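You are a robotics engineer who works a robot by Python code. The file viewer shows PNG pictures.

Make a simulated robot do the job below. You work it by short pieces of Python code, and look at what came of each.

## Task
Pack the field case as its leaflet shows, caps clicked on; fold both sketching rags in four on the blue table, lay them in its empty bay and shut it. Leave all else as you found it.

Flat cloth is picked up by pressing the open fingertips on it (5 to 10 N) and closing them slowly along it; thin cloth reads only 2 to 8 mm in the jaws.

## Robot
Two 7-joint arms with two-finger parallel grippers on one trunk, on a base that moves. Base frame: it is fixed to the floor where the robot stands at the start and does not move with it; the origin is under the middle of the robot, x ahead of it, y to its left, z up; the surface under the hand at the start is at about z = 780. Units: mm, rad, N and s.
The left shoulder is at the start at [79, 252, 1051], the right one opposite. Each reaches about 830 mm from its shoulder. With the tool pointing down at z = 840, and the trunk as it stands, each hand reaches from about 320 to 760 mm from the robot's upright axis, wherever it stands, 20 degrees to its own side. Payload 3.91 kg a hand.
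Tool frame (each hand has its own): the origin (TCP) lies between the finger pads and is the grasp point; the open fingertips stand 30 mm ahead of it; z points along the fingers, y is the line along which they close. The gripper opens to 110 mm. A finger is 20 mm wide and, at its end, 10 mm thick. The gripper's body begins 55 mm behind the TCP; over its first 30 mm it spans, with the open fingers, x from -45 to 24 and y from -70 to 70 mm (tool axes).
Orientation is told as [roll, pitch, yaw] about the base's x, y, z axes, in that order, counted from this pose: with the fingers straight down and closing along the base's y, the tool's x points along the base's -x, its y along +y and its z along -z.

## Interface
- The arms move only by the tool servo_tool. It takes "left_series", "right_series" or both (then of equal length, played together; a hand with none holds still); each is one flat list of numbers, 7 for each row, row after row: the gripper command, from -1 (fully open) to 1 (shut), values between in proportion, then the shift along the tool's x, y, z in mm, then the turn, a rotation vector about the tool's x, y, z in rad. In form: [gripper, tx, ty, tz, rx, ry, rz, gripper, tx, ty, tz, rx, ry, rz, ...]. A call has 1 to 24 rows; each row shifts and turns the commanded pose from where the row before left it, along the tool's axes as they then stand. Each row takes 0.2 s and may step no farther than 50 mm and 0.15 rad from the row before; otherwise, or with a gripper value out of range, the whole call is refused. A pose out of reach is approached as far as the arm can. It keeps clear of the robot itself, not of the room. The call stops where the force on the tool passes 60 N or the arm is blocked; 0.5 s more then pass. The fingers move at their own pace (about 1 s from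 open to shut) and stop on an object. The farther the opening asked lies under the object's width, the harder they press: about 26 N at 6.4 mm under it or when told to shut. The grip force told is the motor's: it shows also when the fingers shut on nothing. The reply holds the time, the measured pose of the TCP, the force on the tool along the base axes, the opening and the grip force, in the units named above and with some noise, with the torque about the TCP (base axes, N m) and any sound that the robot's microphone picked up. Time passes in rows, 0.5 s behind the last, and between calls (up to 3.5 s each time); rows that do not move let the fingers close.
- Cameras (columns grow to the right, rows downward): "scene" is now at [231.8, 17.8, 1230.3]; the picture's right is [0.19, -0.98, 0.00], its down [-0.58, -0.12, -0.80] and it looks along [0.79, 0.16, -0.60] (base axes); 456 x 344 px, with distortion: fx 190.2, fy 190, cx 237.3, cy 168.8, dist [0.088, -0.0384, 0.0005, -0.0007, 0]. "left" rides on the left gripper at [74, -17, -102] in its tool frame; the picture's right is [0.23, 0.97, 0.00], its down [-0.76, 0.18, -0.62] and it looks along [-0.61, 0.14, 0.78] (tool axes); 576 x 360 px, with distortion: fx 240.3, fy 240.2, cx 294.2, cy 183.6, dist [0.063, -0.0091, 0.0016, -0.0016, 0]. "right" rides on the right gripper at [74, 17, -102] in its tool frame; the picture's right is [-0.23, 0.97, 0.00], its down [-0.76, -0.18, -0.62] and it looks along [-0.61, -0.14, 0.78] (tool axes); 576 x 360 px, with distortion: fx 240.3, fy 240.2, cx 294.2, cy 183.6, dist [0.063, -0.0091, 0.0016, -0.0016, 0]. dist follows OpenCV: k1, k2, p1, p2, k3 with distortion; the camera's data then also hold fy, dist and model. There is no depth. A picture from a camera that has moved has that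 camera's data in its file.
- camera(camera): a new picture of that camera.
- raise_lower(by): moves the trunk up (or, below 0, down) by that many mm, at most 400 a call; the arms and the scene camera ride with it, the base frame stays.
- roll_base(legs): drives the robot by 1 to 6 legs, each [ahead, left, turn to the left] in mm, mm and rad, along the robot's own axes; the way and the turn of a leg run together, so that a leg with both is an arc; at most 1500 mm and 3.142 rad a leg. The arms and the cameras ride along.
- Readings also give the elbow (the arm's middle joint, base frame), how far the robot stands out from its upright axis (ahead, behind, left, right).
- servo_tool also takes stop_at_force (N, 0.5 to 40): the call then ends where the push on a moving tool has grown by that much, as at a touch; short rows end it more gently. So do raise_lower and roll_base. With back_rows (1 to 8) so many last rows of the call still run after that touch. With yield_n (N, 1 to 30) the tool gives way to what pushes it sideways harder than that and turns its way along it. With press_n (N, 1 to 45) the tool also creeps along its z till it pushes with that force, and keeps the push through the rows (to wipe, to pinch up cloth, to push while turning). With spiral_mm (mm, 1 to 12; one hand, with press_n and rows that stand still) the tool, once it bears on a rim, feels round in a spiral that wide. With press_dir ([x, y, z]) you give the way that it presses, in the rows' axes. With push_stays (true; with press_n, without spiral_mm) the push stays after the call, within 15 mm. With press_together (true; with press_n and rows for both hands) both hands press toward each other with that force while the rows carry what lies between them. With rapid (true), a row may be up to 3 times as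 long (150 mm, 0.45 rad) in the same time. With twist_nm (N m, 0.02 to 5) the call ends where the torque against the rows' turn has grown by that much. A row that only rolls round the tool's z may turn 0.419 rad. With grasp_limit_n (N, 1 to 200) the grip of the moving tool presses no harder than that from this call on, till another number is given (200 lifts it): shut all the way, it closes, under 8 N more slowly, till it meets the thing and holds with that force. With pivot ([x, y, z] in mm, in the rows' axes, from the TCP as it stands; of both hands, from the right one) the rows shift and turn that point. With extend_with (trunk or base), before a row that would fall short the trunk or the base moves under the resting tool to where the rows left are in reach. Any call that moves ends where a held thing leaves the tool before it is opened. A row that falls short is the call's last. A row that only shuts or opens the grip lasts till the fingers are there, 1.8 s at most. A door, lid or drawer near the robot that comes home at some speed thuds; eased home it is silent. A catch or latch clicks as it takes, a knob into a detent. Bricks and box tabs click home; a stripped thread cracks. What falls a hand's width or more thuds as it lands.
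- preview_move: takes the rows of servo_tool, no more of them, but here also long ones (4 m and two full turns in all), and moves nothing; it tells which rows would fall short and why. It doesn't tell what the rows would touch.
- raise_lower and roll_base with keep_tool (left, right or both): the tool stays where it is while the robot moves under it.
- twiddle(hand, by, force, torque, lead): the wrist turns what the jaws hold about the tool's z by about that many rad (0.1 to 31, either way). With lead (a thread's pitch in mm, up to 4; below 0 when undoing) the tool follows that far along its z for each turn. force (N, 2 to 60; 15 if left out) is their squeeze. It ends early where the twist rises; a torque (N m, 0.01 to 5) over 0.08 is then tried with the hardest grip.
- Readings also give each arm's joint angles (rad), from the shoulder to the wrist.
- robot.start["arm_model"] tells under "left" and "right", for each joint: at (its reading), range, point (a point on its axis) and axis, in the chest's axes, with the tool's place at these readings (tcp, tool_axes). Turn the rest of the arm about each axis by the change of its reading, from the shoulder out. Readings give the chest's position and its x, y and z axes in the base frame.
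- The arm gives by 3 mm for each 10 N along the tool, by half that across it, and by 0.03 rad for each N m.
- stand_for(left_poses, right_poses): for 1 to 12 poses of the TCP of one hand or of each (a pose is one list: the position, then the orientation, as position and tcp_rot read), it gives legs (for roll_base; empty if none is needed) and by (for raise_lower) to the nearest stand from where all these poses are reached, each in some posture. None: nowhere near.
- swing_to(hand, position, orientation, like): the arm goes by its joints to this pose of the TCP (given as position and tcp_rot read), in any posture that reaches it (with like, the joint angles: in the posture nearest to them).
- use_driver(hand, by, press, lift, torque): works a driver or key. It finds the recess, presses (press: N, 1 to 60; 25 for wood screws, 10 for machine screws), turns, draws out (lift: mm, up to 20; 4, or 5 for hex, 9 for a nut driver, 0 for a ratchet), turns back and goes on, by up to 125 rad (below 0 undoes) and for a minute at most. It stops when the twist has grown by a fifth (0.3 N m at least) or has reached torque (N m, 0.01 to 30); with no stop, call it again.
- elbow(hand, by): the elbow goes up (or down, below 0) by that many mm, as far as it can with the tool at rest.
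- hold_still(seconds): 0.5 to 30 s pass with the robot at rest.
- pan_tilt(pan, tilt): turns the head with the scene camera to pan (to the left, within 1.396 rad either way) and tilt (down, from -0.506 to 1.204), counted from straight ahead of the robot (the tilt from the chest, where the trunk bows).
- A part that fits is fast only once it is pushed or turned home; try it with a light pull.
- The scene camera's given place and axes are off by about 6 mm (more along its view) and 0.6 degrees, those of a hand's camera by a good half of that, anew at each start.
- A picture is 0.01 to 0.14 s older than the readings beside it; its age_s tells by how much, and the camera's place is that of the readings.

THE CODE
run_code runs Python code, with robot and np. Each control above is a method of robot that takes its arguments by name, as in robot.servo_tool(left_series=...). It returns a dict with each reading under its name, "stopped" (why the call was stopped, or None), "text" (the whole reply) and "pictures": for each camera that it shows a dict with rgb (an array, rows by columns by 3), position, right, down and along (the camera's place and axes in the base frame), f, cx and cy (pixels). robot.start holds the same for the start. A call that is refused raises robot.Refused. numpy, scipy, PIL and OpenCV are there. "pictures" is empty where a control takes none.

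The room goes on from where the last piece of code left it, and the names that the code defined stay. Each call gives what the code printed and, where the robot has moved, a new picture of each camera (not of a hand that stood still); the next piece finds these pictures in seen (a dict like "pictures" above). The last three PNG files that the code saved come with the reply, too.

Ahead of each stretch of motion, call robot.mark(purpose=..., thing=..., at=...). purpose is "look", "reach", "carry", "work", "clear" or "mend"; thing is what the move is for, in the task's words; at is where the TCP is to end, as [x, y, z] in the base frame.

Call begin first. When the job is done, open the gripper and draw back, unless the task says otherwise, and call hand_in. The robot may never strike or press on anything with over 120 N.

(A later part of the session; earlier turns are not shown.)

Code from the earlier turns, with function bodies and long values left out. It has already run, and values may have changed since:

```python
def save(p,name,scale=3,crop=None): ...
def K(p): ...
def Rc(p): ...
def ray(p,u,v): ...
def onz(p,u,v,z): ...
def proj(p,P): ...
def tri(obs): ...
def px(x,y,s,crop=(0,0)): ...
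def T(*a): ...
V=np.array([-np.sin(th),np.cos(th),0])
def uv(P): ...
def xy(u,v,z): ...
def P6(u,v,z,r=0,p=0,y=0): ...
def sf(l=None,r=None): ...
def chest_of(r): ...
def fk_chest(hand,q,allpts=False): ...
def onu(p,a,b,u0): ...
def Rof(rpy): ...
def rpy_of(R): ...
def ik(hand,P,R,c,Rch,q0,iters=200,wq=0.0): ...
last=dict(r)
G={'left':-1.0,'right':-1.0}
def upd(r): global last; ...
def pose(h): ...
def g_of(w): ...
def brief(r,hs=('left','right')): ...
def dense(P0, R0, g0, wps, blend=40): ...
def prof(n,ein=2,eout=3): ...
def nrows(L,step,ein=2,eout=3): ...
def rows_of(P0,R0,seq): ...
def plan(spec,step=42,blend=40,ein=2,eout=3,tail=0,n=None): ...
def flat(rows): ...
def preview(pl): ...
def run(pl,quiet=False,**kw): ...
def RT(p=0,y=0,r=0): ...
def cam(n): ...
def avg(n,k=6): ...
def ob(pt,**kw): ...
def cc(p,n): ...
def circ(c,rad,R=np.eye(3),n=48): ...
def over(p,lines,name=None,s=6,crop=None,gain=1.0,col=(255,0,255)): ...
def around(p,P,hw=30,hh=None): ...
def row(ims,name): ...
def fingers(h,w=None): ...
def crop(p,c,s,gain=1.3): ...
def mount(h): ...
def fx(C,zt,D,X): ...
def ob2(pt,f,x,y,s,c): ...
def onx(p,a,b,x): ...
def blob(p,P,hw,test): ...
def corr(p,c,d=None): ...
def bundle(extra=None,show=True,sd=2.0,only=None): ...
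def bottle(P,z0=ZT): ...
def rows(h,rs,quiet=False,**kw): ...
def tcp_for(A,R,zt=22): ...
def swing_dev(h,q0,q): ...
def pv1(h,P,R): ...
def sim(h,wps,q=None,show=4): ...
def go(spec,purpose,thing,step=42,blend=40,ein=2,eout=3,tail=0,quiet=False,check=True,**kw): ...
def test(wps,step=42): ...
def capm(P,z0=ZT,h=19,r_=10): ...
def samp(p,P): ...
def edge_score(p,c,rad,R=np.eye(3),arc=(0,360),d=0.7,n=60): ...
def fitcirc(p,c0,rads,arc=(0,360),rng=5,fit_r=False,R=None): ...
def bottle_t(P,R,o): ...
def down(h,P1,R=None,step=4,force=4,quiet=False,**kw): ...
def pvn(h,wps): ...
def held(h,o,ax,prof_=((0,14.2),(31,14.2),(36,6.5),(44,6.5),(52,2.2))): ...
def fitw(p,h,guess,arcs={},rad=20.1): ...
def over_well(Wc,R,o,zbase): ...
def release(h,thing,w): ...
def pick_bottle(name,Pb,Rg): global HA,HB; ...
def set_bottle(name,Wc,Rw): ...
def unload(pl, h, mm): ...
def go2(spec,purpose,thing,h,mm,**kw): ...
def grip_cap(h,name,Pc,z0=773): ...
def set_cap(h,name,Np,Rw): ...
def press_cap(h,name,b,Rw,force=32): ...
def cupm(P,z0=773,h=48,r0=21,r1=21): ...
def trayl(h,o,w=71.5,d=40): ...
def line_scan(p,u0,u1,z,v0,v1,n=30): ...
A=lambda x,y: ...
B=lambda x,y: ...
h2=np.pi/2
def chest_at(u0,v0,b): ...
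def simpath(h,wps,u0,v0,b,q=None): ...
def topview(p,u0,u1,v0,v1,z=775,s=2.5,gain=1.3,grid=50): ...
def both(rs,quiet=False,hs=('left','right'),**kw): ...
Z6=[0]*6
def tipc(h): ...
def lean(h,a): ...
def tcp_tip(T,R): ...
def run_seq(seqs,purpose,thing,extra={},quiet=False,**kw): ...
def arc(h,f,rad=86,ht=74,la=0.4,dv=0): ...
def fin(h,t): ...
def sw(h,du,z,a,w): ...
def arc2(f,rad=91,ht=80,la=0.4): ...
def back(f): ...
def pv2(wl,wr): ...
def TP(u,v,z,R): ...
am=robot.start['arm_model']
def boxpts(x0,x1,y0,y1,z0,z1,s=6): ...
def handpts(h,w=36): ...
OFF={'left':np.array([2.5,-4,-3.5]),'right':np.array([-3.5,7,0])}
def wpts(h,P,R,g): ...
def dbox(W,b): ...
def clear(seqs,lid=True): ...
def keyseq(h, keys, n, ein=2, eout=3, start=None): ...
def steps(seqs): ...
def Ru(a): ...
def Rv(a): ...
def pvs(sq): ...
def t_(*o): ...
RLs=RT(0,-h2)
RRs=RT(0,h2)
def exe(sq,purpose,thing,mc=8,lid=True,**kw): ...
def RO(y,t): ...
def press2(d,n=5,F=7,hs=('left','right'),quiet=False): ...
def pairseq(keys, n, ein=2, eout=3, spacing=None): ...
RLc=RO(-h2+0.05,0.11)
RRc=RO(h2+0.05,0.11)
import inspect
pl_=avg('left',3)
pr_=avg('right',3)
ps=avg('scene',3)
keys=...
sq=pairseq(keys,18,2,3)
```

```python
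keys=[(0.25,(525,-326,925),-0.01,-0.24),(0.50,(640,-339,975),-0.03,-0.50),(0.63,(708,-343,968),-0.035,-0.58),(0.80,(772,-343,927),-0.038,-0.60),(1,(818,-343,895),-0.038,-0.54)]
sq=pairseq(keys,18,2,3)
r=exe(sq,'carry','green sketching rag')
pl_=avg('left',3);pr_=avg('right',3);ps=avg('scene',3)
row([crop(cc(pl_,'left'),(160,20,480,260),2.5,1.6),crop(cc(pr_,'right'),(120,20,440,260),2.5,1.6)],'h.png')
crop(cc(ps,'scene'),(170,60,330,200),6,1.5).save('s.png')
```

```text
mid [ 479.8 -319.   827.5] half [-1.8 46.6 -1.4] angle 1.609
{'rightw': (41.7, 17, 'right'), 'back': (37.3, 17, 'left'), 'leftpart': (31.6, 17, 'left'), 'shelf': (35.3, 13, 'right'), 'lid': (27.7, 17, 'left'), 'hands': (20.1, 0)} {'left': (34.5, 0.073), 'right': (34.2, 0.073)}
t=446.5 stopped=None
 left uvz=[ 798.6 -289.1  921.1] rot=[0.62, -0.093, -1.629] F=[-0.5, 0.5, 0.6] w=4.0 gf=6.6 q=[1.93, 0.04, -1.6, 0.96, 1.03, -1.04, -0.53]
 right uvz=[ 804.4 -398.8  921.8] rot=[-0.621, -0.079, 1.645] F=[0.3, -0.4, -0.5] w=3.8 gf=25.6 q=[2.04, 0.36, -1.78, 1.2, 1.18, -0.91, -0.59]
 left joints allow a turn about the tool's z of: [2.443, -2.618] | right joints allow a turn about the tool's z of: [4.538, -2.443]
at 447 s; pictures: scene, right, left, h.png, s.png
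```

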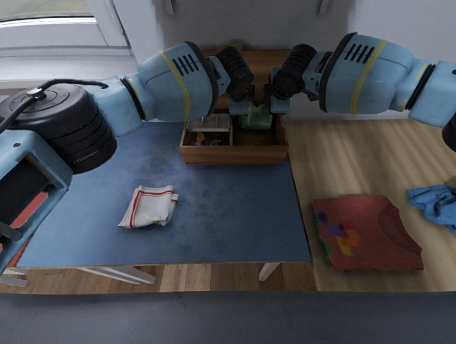

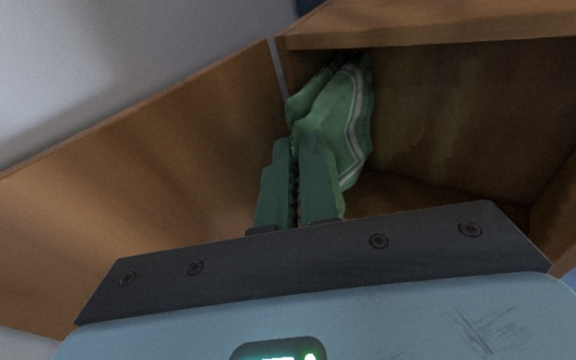

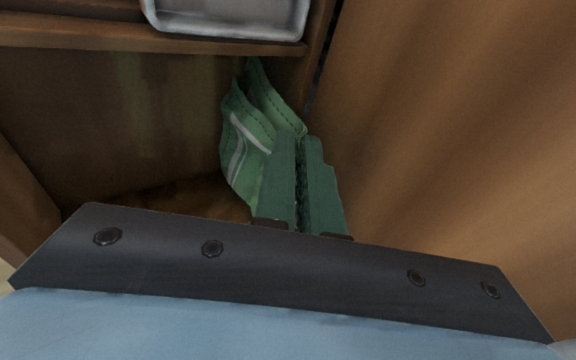

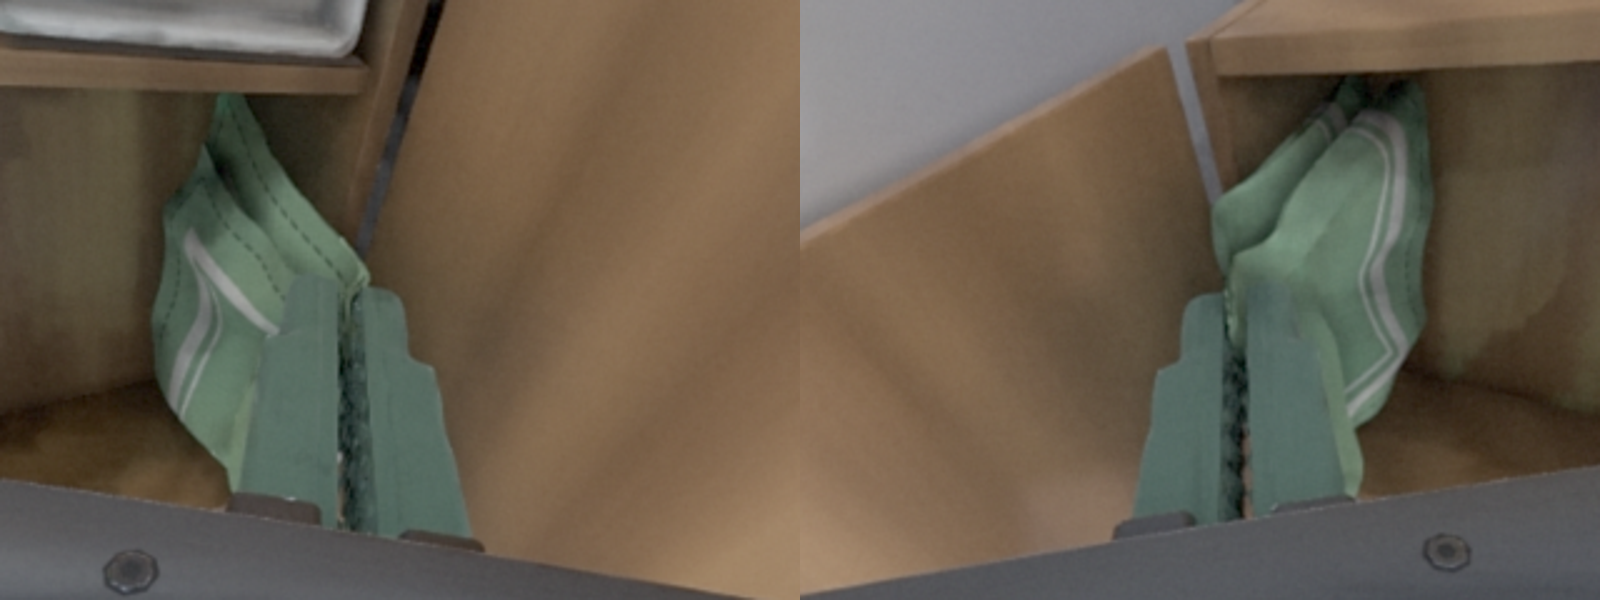

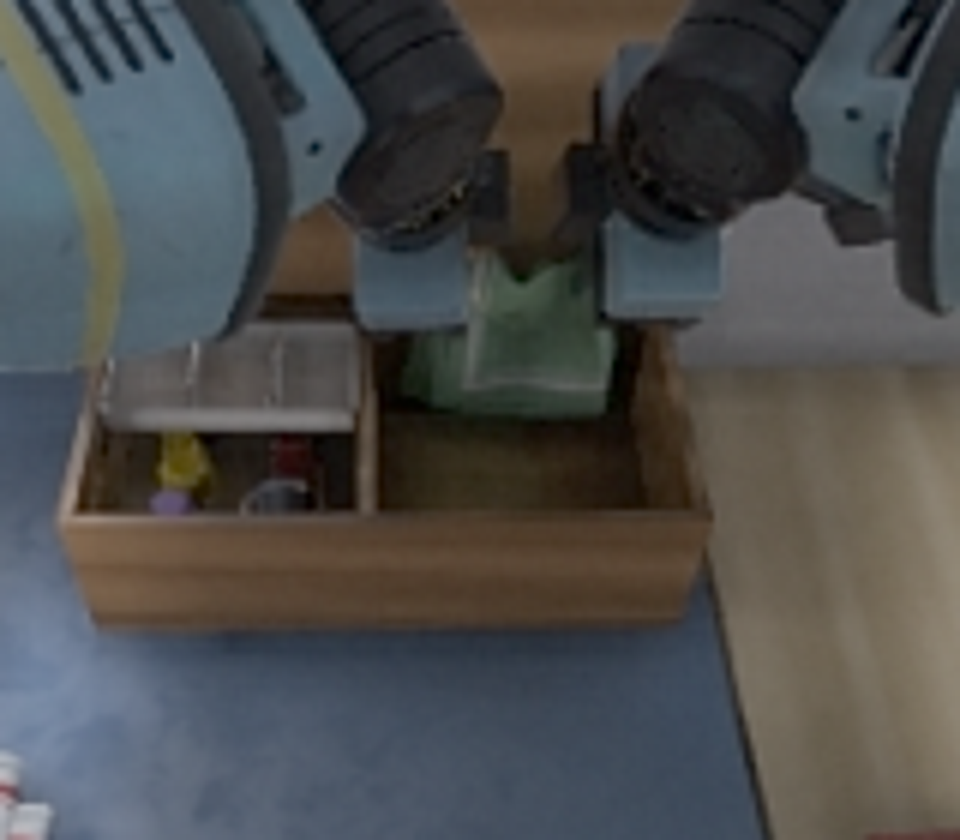

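```python
S=cc(ps,'scene');L_=cc(pl_,'left');R_=cc(pr_,'right')
for u in(795,810,825):
    print(u,[np.round(uv(onu(S,170+x/6,60+y/6,u))) for x,y in[(405,392),(450,414),(530,418),(605,412)]])
print('left corner',t_((S,170+405/6,60+392/6),(L_,160+228/2.5,20+92/2.5)))
print('right corner',t_((S,170+606/6,60+412/6),(R_,120+(1422-800)/2.5,20+84/2.5)))
```

```text
795 [array([ 795., -285.,  833.]), array([ 795., -312.,  816.]), array([ 795., -360.,  812.]), array([ 795., -405.,  817.])]
810 [array([ 810., -285.,  820.]), array([ 810., -313.,  802.]), array([ 810., -362.,  799.]), array([ 810., -408.,  803.])]
825 [array([ 825., -285.,  807.]), array([ 825., -314.,  788.]), array([ 825., -365.,  785.]), array([ 825., -412.,  789.])]
left corner (array([ 838.5, -284.7,  794.1]), [0.6, 0.6])
right corner (array([ 818.1, -411. ,  795.2]), [0.5, 0.5])
at 447 s; pictures: none, as the robot has not moved
```

```python
keys=[(0.15,(813,-343,877),0,0.04),(0.55,(771,-343,831),0,0.24),(1,(723,-343,794),0,0.46)]
sq=pairseq(keys,11,2,3)
r=exe(sq,'carry','green sketching rag',mc=7)
pl_=avg('left',3);pr_=avg('right',3);ps=avg('scene',3)
row([crop(cc(pl_,'left'),(160,20,480,260),2.5,1.8),crop(cc(pr_,'right'),(120,20,440,260),2.5,1.8)],'h.png')
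```

```text
mid [ 818.3 -342.5  895.4] half [ 0.1 46.1 -2.1] angle 1.568
{'front': (6.6, 10, 'left'), 'rightw': (13.0, 10, 'right'), 'back': (21.5, 2, 'left'), 'leftpart': (6.6, 10, 'left'), 'shelf': (54.8, 0, 'right'), 'floor': (7.9, 10, 'left'), 'lid': (27.2, 0, 'left'), 'hands': (19.3, 0)} {'left': (17.8, 0.065), 'right': (17.8, 0.065)}
Traceback (most recent call last):
  File "code176", line 3, in <module>
    r=exe(sq,'carry','green sketching rag',mc=7)
  File "code123", line 3, in exe
    assert all(v[0]>=mc for v in c.values()),'clearance'
           ~~~^^^^^^^^^^^^^^^^^^^^^^^^^^^^^^
AssertionError: clearance
at 447 s; pictures: none, as the robot has not moved
```

```python
keys=[(0.15,(813,-343,877),0,0.04),(0.55,(771,-343,832),0,0.25),(1,(723,-343,796.5),0,0.48)]
sq=pairseq(keys,11,2,3)
r=exe(sq,'carry','green sketching rag',mc=7)
pl_=avg('left',3);pr_=avg('right',3);ps=avg('scene',3)
row([crop(cc(pl_,'left'),(160,20,480,260),2.5,1.8),crop(cc(pr_,'right'),(120,20,440,260),2.5,1.8)],'h.png')
```

```text
mid [ 818.3 -342.5  895.4] half [ 0.1 46.1 -2.1] angle 1.568
{'front': (9.8, 10, 'left'), 'rightw': (15.6, 10, 'right'), 'back': (21.5, 2, 'left'), 'leftpart': (9.8, 10, 'left'), 'shelf': (54.8, 0, 'right'), 'floor': (10.7, 10, 'left'), 'lid': (27.2, 0, 'left'), 'hands': (19.3, 0)} {'left': (17.5, 0.069), 'right': (17.5, 0.069)}
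t=449.6 stopped=None
 left uvz=[ 716.2 -290.1  827.4] rot=[0.144, -0.11, -1.576] F=[0.0, 0.1, 0.5] w=4.0 gf=6.9 q=[1.79, 0.01, -1.54, 0.87, 1.32, -1.26, -0.69]
 right uvz=[ 722.1 -398.6  828.5] rot=[-0.143, -0.109, 1.597] F=[0.1, 0.0, 0.0] w=3.8 gf=26.2 q=[1.91, 0.33, -1.75, 1.13, 1.53, -1.14, -0.77]
 left joints allow a turn about the tool's z of: [2.269, -3.84] | right joints allow a turn about the tool's z of: [3.665, -2.094]
at 450 s; pictures: scene, right, left, h.png
```

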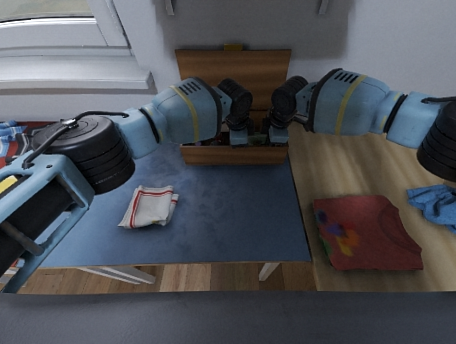

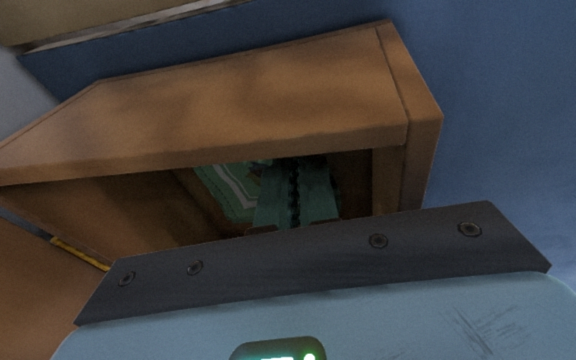

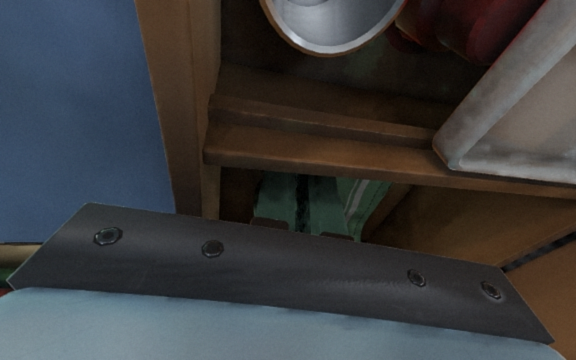

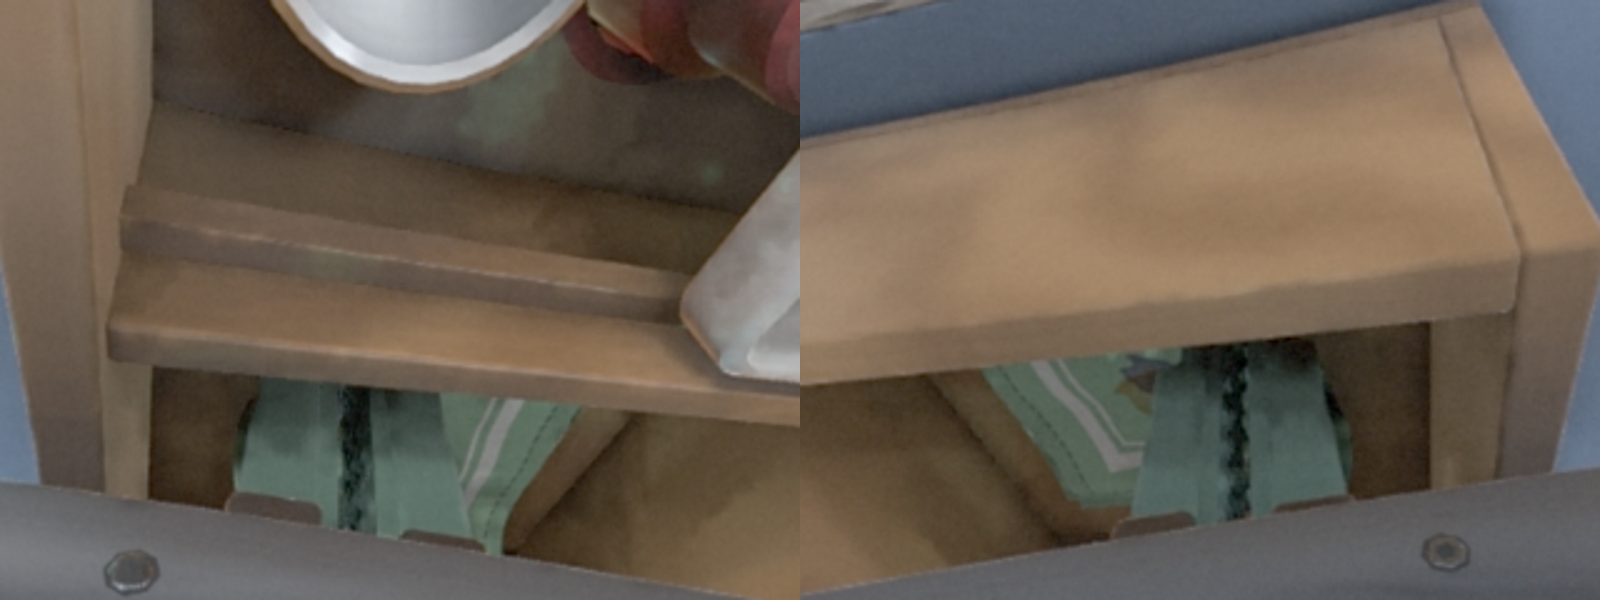

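```python
print({k:last[k] for k in last if k not in('pictures','text')})
print(np.round(rpy_of(RLs),3),np.round(rpy_of(RRs),3),np.round(rpy_of(RLc),3),np.round(rpy_of(RRc),3))
```

```text
{'stopped': None, 'time': 449.6, 'left_position': [760.7, -135.9, 827.4], 'left_tcp_rot': [0.144, -0.11, -1.368], 'left_wrist_force': [0.0, 0.1, 0.5], 'left_moment': [0.0, 0.0, 0.0], 'left_width': 4.0, 'left_grasp_force': 6.9, 'left_joint angles': [1.794, 0.009, -1.538, 0.871, 1.325, -1.264, -0.686], 'left_elbow': [472.9, 43.0, 1060.9], 'right_position': [788.9, -240.9, 828.5], 'right_tcp_rot': [-0.143, -0.109, 1.805], 'right_wrist_force': [0.1, 0.0, 0.0], 'right_moment': [-0.01, -0.03, 0.0], 'right_width': 3.8, 'right_grasp_force': 26.2, 'right_joint angles': [1.906, 0.333, -1.752, 1.127, 1.529, -1.14, -0.773], 'right_elbow': [585.0, -504.2, 1092.1], 'trunk travel left (down, up)': [-402.0, 112.0], 'robot x, y, heading': [138.3, -259.8, 0.208], 'stands out': [680.0, 290.0, 310.0, 400.0], 'chest position': [184.6, -247.6, 1148.2], 'chest axes': [[0.8754, 0.184, -0.4471], [-0.2057, 0.9786, 0.0], [0.4375, 0.092, 0.8945]], 'head pan, tilt': [0.0, 0.948], 'cut short': 'leg 1', "left joints allow a turn about the tool's z of": [2.269, -3.84], 'right hand out of reach, approached as far as the arm can': 'row 7 (row 7: joint 2 at its end (1 is at the shoulder); short by 23.0 mm and 0.035 rad)', "right joints allow a turn about the tool's z of": [3.665, -2.094], 'left_mean force': [-0.36, -1.04, 4.84], 'right_mean force': [0.03, -1.11, 7.95], 'stopped in row 9 (left hand)': "the force on the tool changed by as much as was asked; the commanded pose now lies on the row's line, as far along as the tool got", 'stopped in row 11 (left hand)': "the force on the tool changed by as much as was asked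; the commanded pose now lies on the row's line, as far along as the tool got", 'stopped in row 10 (left hand)': "the force on the tool changed by as much as was asked; the commanded pose now lies on the row's line, as far along as the tool got", 'stopped in row 10 (right hand)': "the force on the tool changed by as much as was asked; the commanded pose now lies on the row's line, as far along as the tool got", 'stopped in row 3 (right hand)': "the force on the tool changed by as much as was asked; the commanded pose now lies on the row's line, as far along as the tool got", 'heard': 'snap', 'stopped in row 8 (left hand)': "the force on the tool changed by as much as was asked; the commanded pose now lies on the row's line, as far along as the tool got", 'stopped in row 4 (left hand)': "the force on the tool changed by as much as was asked; the commanded pose now lies on the row's line, as far along as the tool got", 'stopped in row 9 (right hand)': "the force on the tool changed by as much as was asked; the commanded pose now lies on the row's line, as far along as the tool got", 'stopped in row 4 (right hand)': "the force on the tool changed by as much as was asked; the commanded pose now lies on the row's line, as far along as the tool got", 'stopped in row 5 (right hand)': "the force on the tool changed by as much as was asked; the commanded pose now lies on the row's line, as far along as the tool got", 'stopped in row 5 (left hand)': 'the held thing left the tool; the commanded pose is now the measured one', 'stopped in row 7 (left hand)': "the force on the tool changed by as much as was asked; the commanded pose now lies on the row's line, as far along as the tool got", 'taken': '', 'stopped in row 6 (right hand)': 'the held thing left the tool; the commanded pose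 is now the measured one'}
[ 0.   0.  -1.4] [0.  0.  1.8] [ 0.  -0.1 -1.3] [ 0.  -0.1  1.8]
at 450 s; pictures: none, as the robot has not moved
```

```python
ps=avg('scene',8);S=cc(ps,'scene')
topview(S,420,620,-150,70,778,4,1.2).save('t.png')
ql=np.array(last['left_joint angles']);qr=np.array(last['right_joint angles'])
def wp(h,mid,lean,ang=0,half=46.5):
    k=1 if h=='left' else -1
    d=np.array([-np.sin(ang),np.cos(ang),0])*half*k
    R=Rv(lean)@RO(-h2*k+ang,0.11)
    return tcp_tip(xy(*(np.array(mid)+d-OFF[h])),R),R
path=[((723,-343,797),-.14),((715,-343,880),-.2),((620,-250,900),-.2),((520,-100,860),-.1),((472,-28,800),0),((472,-28,778),0),((520,-40,925),-.3),((600,-200,975),-.5),((708,-340,968),-.66),((818,-340,905),-.62),((771,-340,850),-.4),((723,-340,812),-.2)]
for dv in(0,40,60,80,100,130):
    print('shift',dv)
    for h,q in(('left',ql),('right',qr)):
        print(' ',h,simpath(h,[wp(h,*p) for p in path],84,-284+dv,86,q))
print(am['right']['range'])
```

```text
shift 0
  left q2 0.04 q4 0.94 q6 -1.28 e0 | q2 0.13 q4 1.16 q6 -1.37 e0 | q2 0.53 q4 1.80 q6 -1.45 e0 | q2 1.05 q4 2.19 q6 -1.38 e0 | q2 1.26 q4 2.20 q6 -1.27 e0 | q2 1.24 q4 2.17 q6 -1.22 e0 | q2 1.31 q4 2.34 q6 -1.35 e0 | q2 0.75 q4 2.17 q6 -1.50 e0 | q2 0.28 q4 1.65 q6 -1.39 e0 | q2 0.09 q4 1.04 q6 -1.11 e0 | q2 0.09 q4 1.05 q6 -1.20 e0 | q2 0.09 q4 1.06 q6 -1.30 e0
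  right q2 0.34 q4 1.16 q6 -1.14 e0 | q2 0.43 q4 1.36 q6 -1.22 e0 | q2 0.33 q4 1.67 q6 -1.27 e0 | q2 -0.08 q4 1.53 q6 -1.30 e0 | q2 -0.31 q4 1.27 q6 -1.26 e0 | q2 -0.32 q4 1.24 q6 -1.23 e0 | q2 -0.25 q4 1.46 q6 -1.35 e0 | q2 0.22 q4 1.86 q6 -1.31 e0 | q2 0.57 q4 1.82 q6 -1.09 e0 | q2 0.36 q4 1.24 q6 -0.88 e0 | q2 0.36 q4 1.24 q6 -0.97 e0 | q2 0.36 q4 1.25 q6 -1.06 e0
shift 40
  left q2 -0.09 q4 0.78 q6 -1.27 e0 | q2 0.00 q4 1.03 q6 -1.37 e0 | q2 0.41 q4 1.74 q6 -1.46 e0 | q2 0.93 q4 2.19 q6 -1.41 e0 | q2 1.16 q4 2.22 q6 -1.30 e0 | q2 1.14 q4 2.19 q6 -1.25 e0 | q2 1.19 q4 2.36 q6 -1.40 e0 | q2 0.62 q4 2.12 q6 -1.52 e0 | q2 0.16 q4 1.55 q6 -1.39 e0 | q2 -0.04 q4 0.90 q6 -1.09 e0 | q2 -0.04 q4 0.91 q6 -1.19 e0 | q2 -0.03 q4 0.92 q6 -1.29 e0
  right q2 0.43 q4 1.21 q6 -1.13 e0 | q2 0.52 q4 1.40 q6 -1.21 e0 | q2 0.44 q4 1.74 q6 -1.27 e0 | q2 0.04 q4 1.67 q6 -1.29 e0 | q2 -0.18 q4 1.45 q6 -1.25 e0 | q2 -0.19 q4 1.42 q6 -1.22 e0 | q2 -0.13 q4 1.62 q6 -1.36 e0 | q2 0.35 q4 1.95 q6 -1.31 e0 | q2 0.68 q4 1.86 q6 -1.07 e0 | q2 0.45 q4 1.28 q6 -0.86 e0 | q2 0.45 q4 1.29 q6 -0.96 e0 | q2 0.45 q4 1.30 q6 -1.05 e0
shift 60
  left q2 -0.17 q4 0.67 q6 -1.26 e0 | q2 -0.06 q4 0.96 q6 -1.37 e0 | q2 0.36 q4 1.70 q6 -1.46 e0 | q2 0.87 q4 2.18 q6 -1.42 e0 | q2 1.10 q4 2.23 q6 -1.31 e0 | q2 1.09 q4 2.20 q6 -1.27 e0 | q2 1.12 q4 2.36 q6 -1.42 e0 | q2 0.56 q4 2.09 q6 -1.53 e0 | q2 0.10 q4 1.50 q6 -1.39 e0 | q2 -0.11 q4 0.81 q6 -1.08 e0 | q2 -0.11 q4 0.82 q6 -1.18 e0 | q2 -0.10 q4 0.83 q6 -1.28 e0
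  right q2 0.48 q4 1.22 q6 -1.13 e0 | q2 0.56 q4 1.41 q6 -1.21 e0 | q2 0.50 q4 1.77 q6 -1.27 e0 | q2 0.10 q4 1.73 q6 -1.29 e0 | q2 -0.12 q4 1.52 q6 -1.25 e0 | q2 -0.13 q4 1.49 q6 -1.22 e0 | q2 -0.07 q4 1.69 q6 -1.36 e0 | q2 0.41 q4 1.99 q6 -1.31 e0 | q2 0.73 q4 1.87 q6 -1.06 e0 | q2 0.49 q4 1.30 q6 -0.86 e0 | q2 0.49 q4 1.30 q6 -0.95 e0 | q2 0.50 q4 1.31 q6 -1.05 e0
shift 80
  left q2 -0.27 q4 0.52 q6 -1.25 e0 | q2 -0.13 q4 0.87 q6 -1.36 e0 | q2 0.30 q4 1.66 q6 -1.46 e0 | q2 0.81 q4 2.16 q6 -1.43 e0 | q2 1.04 q4 2.23 q6 -1.32 e0 | q2 1.03 q4 2.20 q6 -1.28 e0 | q2 1.06 q4 2.36 q6 -1.44 e0 | q2 0.50 q4 2.06 q6 -1.54 e0 | q2 0.04 q4 1.43 q6 -1.38 e0 | q2 -0.19 q4 0.70 q6 -1.07 e0 | q2 -0.19 q4 0.71 q6 -1.17 e0 | q2 -0.18 q4 0.73 q6 -1.28 e0
  right q2 0.52 q4 1.23 q6 -1.13 e0 | q2 0.61 q4 1.42 q6 -1.21 e0 | q2 0.55 q4 1.80 q6 -1.26 e0 | q2 0.16 q4 1.78 q6 -1.29 e0 | q2 -0.06 q4 1.59 q6 -1.25 e0 | q2 -0.07 q4 1.57 q6 -1.22 e0 | q2 -0.01 q4 1.75 q6 -1.36 e0 | q2 0.47 q4 2.03 q6 -1.30 e0 | q2 0.79 q4 1.88 q6 -1.05 e0 | q2 0.54 q4 1.31 q6 -0.85 e0 | q2 0.54 q4 1.31 q6 -0.94 e0 | q2 0.54 q4 1.32 q6 -1.05 e0
shift 100
  left q2 -0.37 q4 0.37 q6 -1.22 e3 | q2 -0.21 q4 0.76 q6 -1.33 e0 | q2 0.25 q4 1.62 q6 -1.41 e0 | q2 0.75 q4 2.15 q6 -1.38 e0 | q2 0.98 q4 2.23 q6 -1.29 e0 | q2 0.96 q4 2.20 q6 -1.25 e0 | q2 0.99 q4 2.36 q6 -1.41 e0 | q2 0.44 q4 2.02 q6 -1.49 e0 | q2 -0.02 q4 1.37 q6 -1.33 e0 | q2 -0.29 q4 0.55 q6 -1.02 e0 | q2 -0.28 q4 0.57 q6 -1.13 e0 | q2 -0.27 q4 0.59 q6 -1.24 e0
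  right q2 0.56 q4 1.24 q6 -1.13 e0 | q2 0.65 q4 1.43 q6 -1.21 e0 | q2 0.61 q4 1.82 q6 -1.26 e0 | q2 0.22 q4 1.83 q6 -1.29 e0 | q2 -0.00 q4 1.66 q6 -1.25 e0 | q2 -0.01 q4 1.63 q6 -1.22 e0 | q2 0.05 q4 1.82 q6 -1.37 e0 | q2 0.53 q4 2.06 q6 -1.30 e0 | q2 0.84 q4 1.89 q6 -1.04 e0 | q2 0.58 q4 1.31 q6 -0.84 e0 | q2 0.58 q4 1.32 q6 -0.94 e0 | q2 0.58 q4 1.33 q6 -1.04 e0
shift 130
  left q2 -0.37 q4 0.44 q6 -1.21 e17 | q2 -0.36 q4 0.53 q6 -1.32 e0 | q2 0.16 q4 1.54 q6 -1.42 e0 | q2 0.65 q4 2.11 q6 -1.40 e0 | q2 0.88 q4 2.22 q6 -1.31 e0 | q2 0.87 q4 2.19 q6 -1.28 e0 | q2 0.88 q4 2.34 q6 -1.44 e0 | q2 0.35 q4 1.96 q6 -1.50 e0 | q2 -0.12 q4 1.25 q6 -1.32 e0 | q2 -0.37 q4 0.46 q6 -1.00 e9 | q2 -0.37 q4 0.46 q6 -1.10 e8 | q2 -0.37 q4 0.46 q6 -1.20 e7
  right q2 0.61 q4 1.24 q6 -1.12 e0 | q2 0.70 q4 1.43 q6 -1.21 e0 | q2 0.69 q4 1.85 q6 -1.26 e0 | q2 0.31 q4 1.90 q6 -1.29 e0 | q2 0.09 q4 1.75 q6 -1.25 e0 | q2 0.08 q4 1.72 q6 -1.22 e0 | q2 0.14 q4 1.91 q6 -1.37 e0 | q2 0.63 q4 2.11 q6 -1.29 e0 | q2 0.91 q4 1.89 q6 -1.01 e0 | q2 0.64 q4 1.31 q6 -0.83 e0 | q2 0.64 q4 1.32 q6 -0.93 e0 | q2 0.64 q4 1.33 q6 -1.04 e0
[[-1.15192, 2.96706], [-0.40143, 2.56563], [-2.56563, 2.56563], [0.03491, 2.51327], [-2.86234, 2.86234], [-2.00713, 2.00713], [-3.00197, 3.00197]]
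at 450 s; pictures: t.png
```

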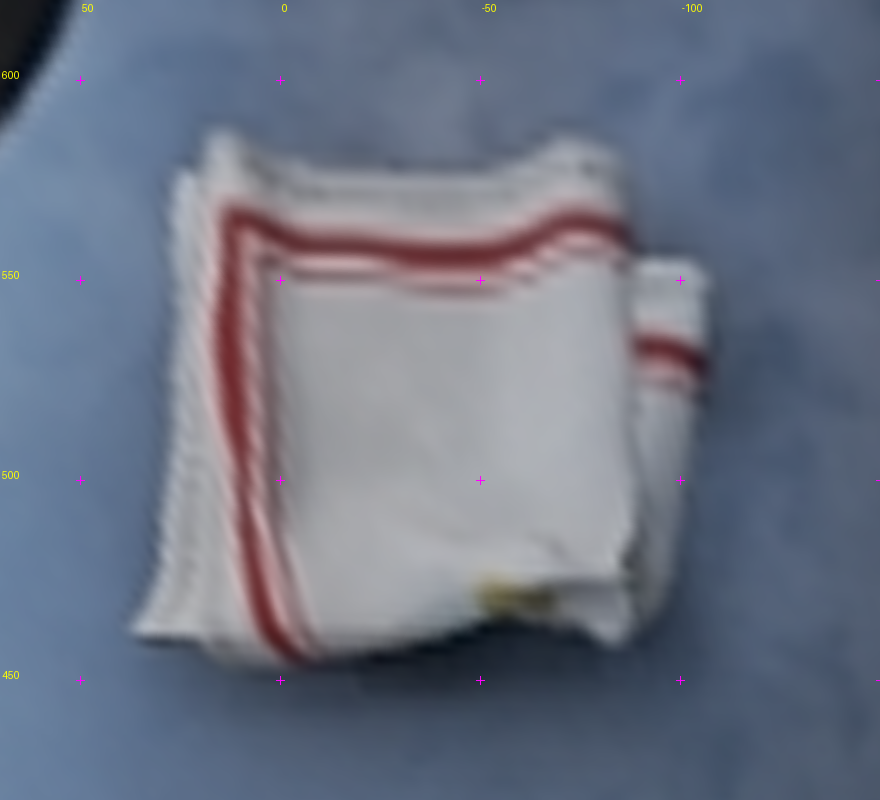

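```python
def told(h,p): return tuple(np.array(p,float)-OFF[h])
T0={h:np.array(uv(tipc(h))) for h in('left','right')}
Rw={'left':RO(-h2,0.11),'right':RO(h2,0.11)}
def out_path(zend=815,dvx=0,n=17):
    sq={}
    for h,vv in(('left',22),('right',-75)):
        t=T0[h];e=np.array(told(h,(472,vv+dvx,zend)))
        sq[h]=keyseq(h,[(0.2,(t[0]+1,t[1],t[2]+68),None,20),(0.30,(t[0]-20,t[1]+12,t[2]+98),None,20),(0.45,(t[0]-85,t[1]+70,t[2]+102),None,28),(0.8,(e[0]+25,e[1]-35,e[2]+38),Rw[h],37),(1,tuple(e),Rw[h],37)],n,1,3)
    return sq
G['left']=G['right']=g_of(20)
for ze,dv in((815,0),(778,0),(778,15),(900,15)):
    sq=out_path(ze,dv);print(clear(sq),steps(sq),pvs(sq))
G['left']=G['right']=1.0
```

```text
{'front': (np.float64(10.3), 0, 'left'), 'rightw': (np.float64(25.3), 0, 'right'), 'leftpart': (np.float64(13.2), 0, 'left'), 'shelf': (np.float64(26.2), 5, 'right'), 'floor': (np.float64(21.5), 0, 'left'), 'hands': (np.float64(19.1), 5)} {'left': (np.float64(58.6), np.float64(0.027)), 'right': (np.float64(57.4), np.float64(0.027))} every row is in reach
{'front': (np.float64(10.3), 0, 'left'), 'rightw': (np.float64(25.3), 0, 'right'), 'leftpart': (np.float64(13.2), 0, 'left'), 'shelf': (np.float64(26.2), 5, 'right'), 'floor': (np.float64(21.5), 0, 'left'), 'hands': (np.float64(19.1), 5)} {'left': (np.float64(60.7), np.float64(0.027)), 'right': (np.float64(59.7), np.float64(0.027))} every row is in reach
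{'front': (np.float64(10.3), 0, 'left'), 'rightw': (np.float64(25.3), 0, 'right'), 'leftpart': (np.float64(13.2), 0, 'left'), 'shelf': (np.float64(26.2), 5, 'right'), 'floor': (np.float64(21.5), 0, 'left'), 'hands': (np.float64(19.1), 5)} {'left': (np.float64(64.0), np.float64(0.027)), 'right': (np.float64(63.0), np.float64(0.027))} right hand would fall short: row 15, 16, 17 (row 15: the arm would meet the robot's body; short by 7.0 mm and 0.0 rad; no clear posture reaches the last pose from here; it does with the base 71.0 mm ahead and 71.0 to the left; it does with the tool turned by [0.262, 0.052, 0.0] rad about the base axes; with extend_with the robot looks for a place from which the rows are in reach)
{'front': (np.float64(10.3), 0, 'left'), 'rightw': (np.float64(25.3), 0, 'right'), 'leftpart': (np.float64(13.2), 0, 'left'), 'shelf': (np.float64(26.8), 5, 'right'), 'floor': (np.float64(21.5), 0, 'left'), 'hands': (np.float64(19.1), 5)} {'left': (np.float64(62.4), np.float64(0.027)), 'right': (np.float64(60.8), np.float64(0.027))} right hand would fall short: row 14, 15, 16, 17 (row 14: the arm would meet the robot's body; short by 20.0 mm and 0.0 rad; no clear posture reaches the last pose from here; it does with the base 71.0 mm ahead and 71.0 to the left; with extend_with the robot looks for a place from which the rows are in reach)
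at 450 s; pictures: scene
```

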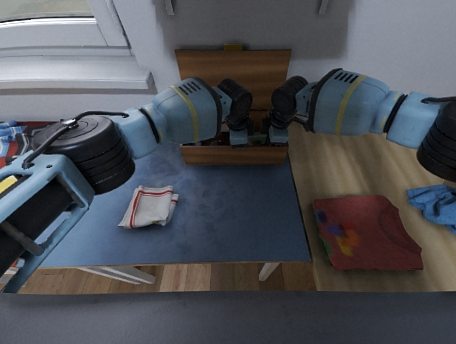

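```python
robot.mark(purpose='clear',thing='green sketching rag',at=[float(a) for a in pose('left')[0]+np.array([0,0,90])])
r=both([[g_of(20)]+Z6],quiet=True)
sq={}
for h,vv in(('left',22),('right',-75)):
    t=np.array(uv(tipc(h)));e=np.array(told(h,(470,vv-40,828)))
    sq[h]=keyseq(h,[(0.22,(t[0]+1,t[1],t[2]+68),None,20),(0.33,(t[0]-20,t[1]+12,t[2]+98),None,20),(0.50,(t[0]-85,t[1]+65,t[2]+100),None,28),(0.84,(e[0]+25,e[1]-35,e[2]+28),Rw[h],37),(1,tuple(e),Rw[h],37)],20,2,3)
r=exe(sq,'reach','white sketching rag')
robot.mark(purpose='reach',thing='white sketching rag',at=[float(a) for a in pose('left')[0]+40*V])
r=upd(robot.roll_base(legs=[[0,40,0]]));brief(r);print(r['robot x, y, heading'])
pl_=avg('left',4);pr_=avg('right',4);ps=avg('scene',4)
row([crop(cc(pl_,'left'),(220,40,480,240),3,1.0),crop(cc(pr_,'right'),(120,40,380,240),3,1.0)],'h.png')
crop(cc(ps,'scene'),(180,90,320,180),7,1.8).save('s.png')
```

```text
{'front': (9.5, 0, 'left'), 'rightw': (21.3, 0, 'right'), 'leftpart': (12.4, 0, 'left'), 'shelf': (27.7, 7, 'right'), 'floor': (15.9, 0, 'left'), 'hands': (19.9, 7)} {'left': (45.0, 0.024), 'right': (44.2, 0.024)}
t=454.5 stopped=None
 left uvz=[469.3  -9.9 862.6] rot=[-0.003, -0.105, -1.576] F=[-0.1, -0.2, 0.3] w=35.9 gf=0.0 q=[1.76, 1.16, -1.56, 2.23, 1.39, -1.35, -0.5]
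 right uvz=[ 473.7 -125.   856.6] rot=[0.0, -0.107, 1.567] F=[-0.3, 0.2, 0.1] w=35.9 gf=0.0 q=[1.95, -0.17, -1.77, 1.47, 1.5, -1.27, 0.09]
 left joints allow a turn about the tool's z of: [2.443, -3.491] | right joints allow a turn about the tool's z of: [2.967, -2.967]
t=455.9 stopped=None
 left uvz=[469.9  30.4 862.7] rot=[-0.004, -0.108, -1.578] F=[-0.5, 0.3, -0.2] w=35.9 gf=0.2 q=[1.76, 1.16, -1.56, 2.23, 1.39, -1.35, -0.51]
 right uvz=[474.1 -85.1 856.6] rot=[0.0, -0.107, 1.567] F=[-0.1, 0.4, 0.2] w=35.9 gf=0.0 q=[1.95, -0.17, -1.77, 1.47, 1.5, -1.27, 0.09]
[133.5, -218.8, 0.207]
at 456 s; pictures: scene, right, left, h.png, s.png
```

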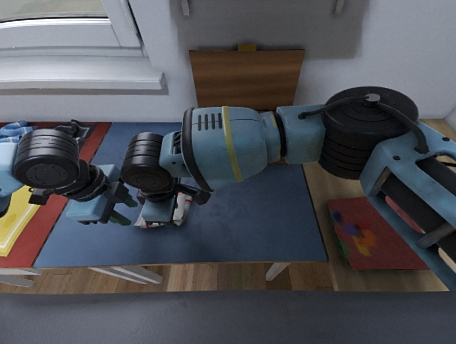

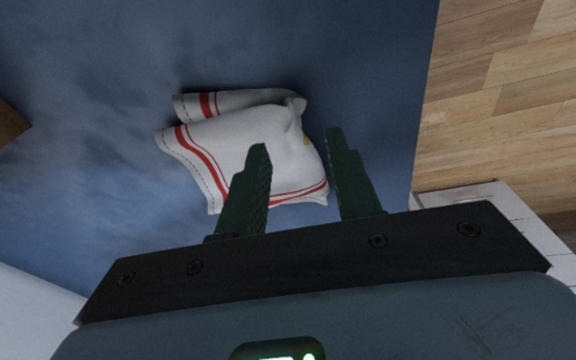

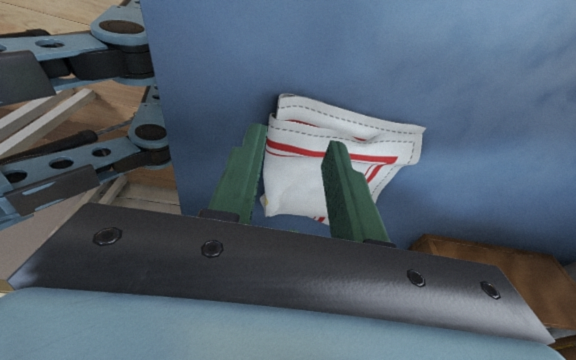

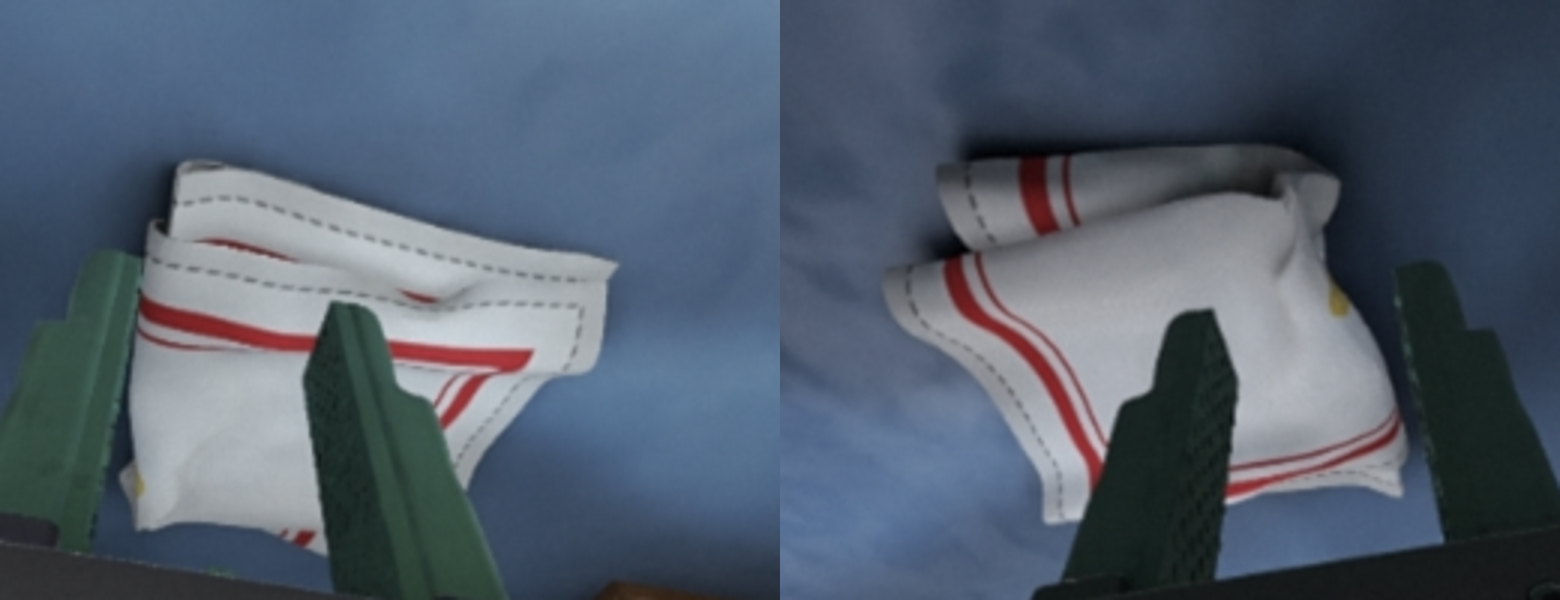

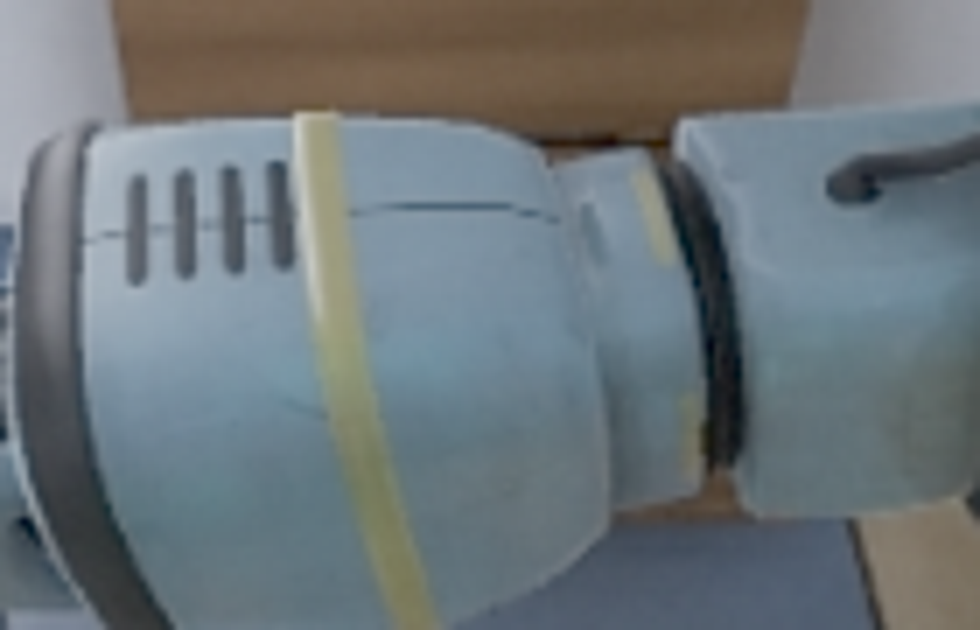

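```python
L_=cc(pl_,'left');R_=cc(pr_,'right')
lp=lambda x,y:(L_,220+x/3,40+y/3)
rp=lambda x,y:(R_,120+(x-780)/3,40+y/3)
print('tab corner',t_(lp(180,165),rp(1402,496)))
print('outer edge spine',t_(lp(150,224),rp(1407,455)))
print('far left corner top',t_(lp(618,264),rp(1043,522)))
print('yellow spot',t_(lp(140,487),rp(1338,298)))
for z in(776,781,786):
    print(z,'L',[uv(onz(*lp(x,y),z)).round(0).tolist() for x,y in[(180,165),(225,165),(300,188),(150,224),(200,245),(300,263),(170,222),(142,260)]])
    print(z,'R',[uv(onz(*rp(x,y),z)).round(0).tolist() for x,y in[(1338,182),(1325,220),(1280,148),(1200,146),(1280,175),(1240,193),(1345,285),(1385,360)]])
print([uv(tipc(h)) for h in('left','right')])
row([topview(L_,420,620,-130,70,780,3.5,1.0),topview(R_,420,620,-130,70,783,3.5,1.0)],'t.png')
```

```text
tab corner (array([460. ,  31.8, 782.2]), [4.4, 4.4])
outer edge spine (array([455.4,  13.5, 779.9]), [4.4, 4.4])
far left corner top (array([592.9,  22.1, 767.6]), [9.7, 9.7])
yellow spot (array([465.4, -68.7, 798.9]), [3.1, 3.1])
776 L [[456.0, 29.0, 776.0], [467.0, 32.0, 776.0], [486.0, 30.0, 776.0], [451.0, 11.0, 776.0], [465.0, 9.0, 776.0], [493.0, 10.0, 776.0], [456.0, 13.0, 776.0], [450.0, 0.0, 776.0]]
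776 R [[463.0, -87.0, 776.0], [469.0, -78.0, 776.0], [475.0, -99.0, 776.0], [494.0, -104.0, 776.0], [477.0, -92.0, 776.0], [488.0, -90.0, 776.0], [468.0, -57.0, 776.0], [461.0, -27.0, 776.0]]
781 L [[456.0, 31.0, 781.0], [466.0, 34.0, 781.0], [485.0, 33.0, 781.0], [451.0, 14.0, 781.0], [465.0, 11.0, 781.0], [492.0, 13.0, 781.0], [456.0, 16.0, 781.0], [450.0, 3.0, 781.0]]
781 R [[463.0, -89.0, 781.0], [468.0, -80.0, 781.0], [475.0, -101.0, 781.0], [493.0, -106.0, 781.0], [477.0, -94.0, 781.0], [487.0, -92.0, 781.0], [467.0, -60.0, 781.0], [461.0, -31.0, 781.0]]
786 L [[456.0, 34.0, 786.0], [466.0, 36.0, 786.0], [485.0, 35.0, 786.0], [451.0, 17.0, 786.0], [464.0, 14.0, 786.0], [491.0, 16.0, 786.0], [456.0, 19.0, 786.0], [451.0, 6.0, 786.0]]
786 R [[463.0, -92.0, 786.0], [468.0, -83.0, 786.0], [474.0, -103.0, 786.0], [492.0, -108.0, 786.0], [476.0, -97.0, 786.0], [486.0, -95.0, 786.0], [467.0, -63.0, 786.0], [461.0, -35.0, 786.0]]
[array([469.8,  27.2, 832.9]), array([474.1, -81.9, 826.8])]
at 456 s; pictures: t.png
```

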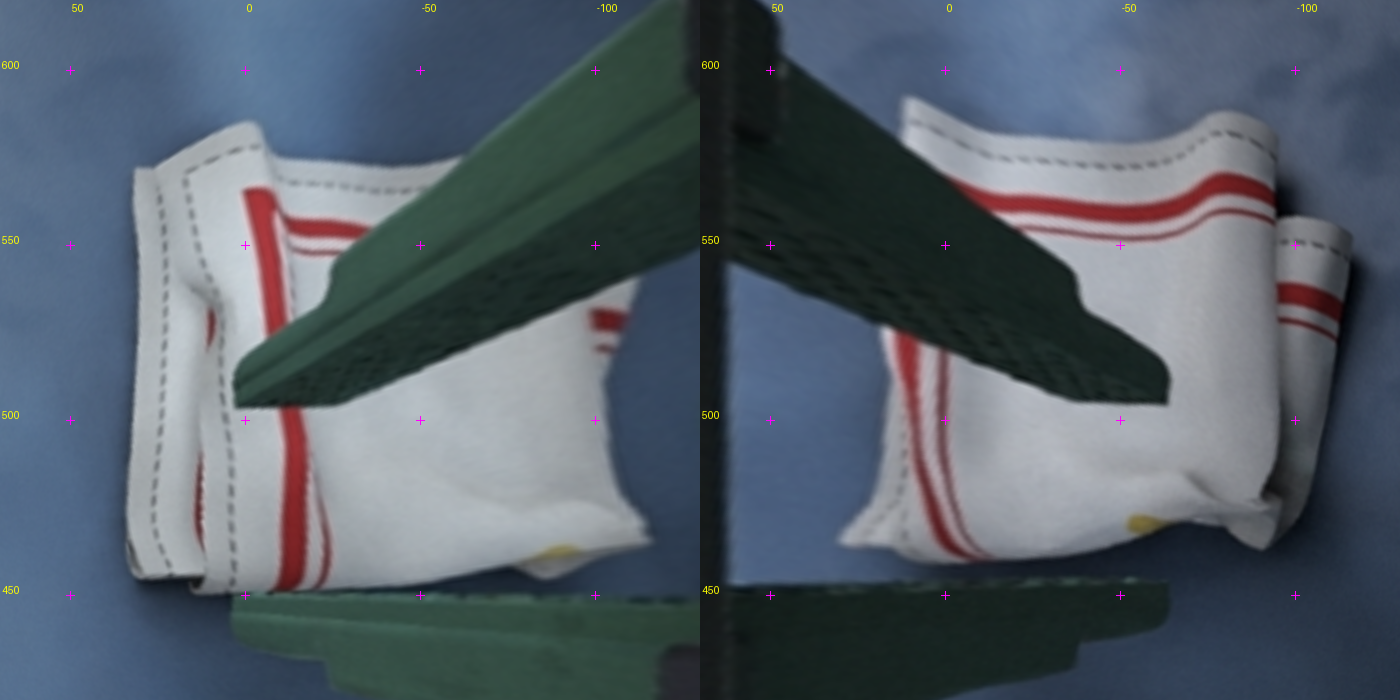

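```python
sq={'left':keyseq('left',[(0.6,(466,21.5,802),None,37),(1,(465,20.5,785),None,37)],4,1,1),
    'right':keyseq('right',[(0.6,(474,-80.5,800),None,37),(1,(474,-80,785),None,37)],4,1,1)}
r=exe(sq,'reach','white sketching rag',quiet=True)
robot.mark(purpose='work',thing='white sketching rag',at=[float(a) for a in pose('left')[0]-np.array([0,0,6])])
r=press2({},n=6,F=6)
pl_=avg('left',4);pr_=avg('right',4)
row([crop(cc(pl_,'left'),(220,60,480,240),3,1.0),crop(cc(pr_,'right'),(120,60,380,240),3,1.0)],'h.png')
```

```text
{'hands': (16.5, 3)} {'left': (17.3, 0.0), 'right': (14.7, 0.0)}
t=458.7 stopped=None
 left uvz=[464.9  23.1 809.7] rot=[0.0, -0.105, -1.58] F=[-1.1, 0.1, 5.4] w=35.7 gf=0.0 q=[1.65, 1.12, -1.61, 2.18, 1.25, -1.26, -0.48]
 right uvz=[473.4 -82.6 808.3] rot=[-0.005, -0.107, 1.569] F=[0.2, -0.1, 4.6] w=36.1 gf=0.1 q=[1.86, -0.19, -1.83, 1.4, 1.42, -1.22, 0.07]
 left joints allow a turn about the tool's z of: [2.443, -3.491] | right joints allow a turn about the tool's z of: [2.967, -2.967]
[array([464.9,  20. , 779.9]), array([473.6, -79.4, 778.5])]
at 459 s; pictures: scene, right, left, h.png
```

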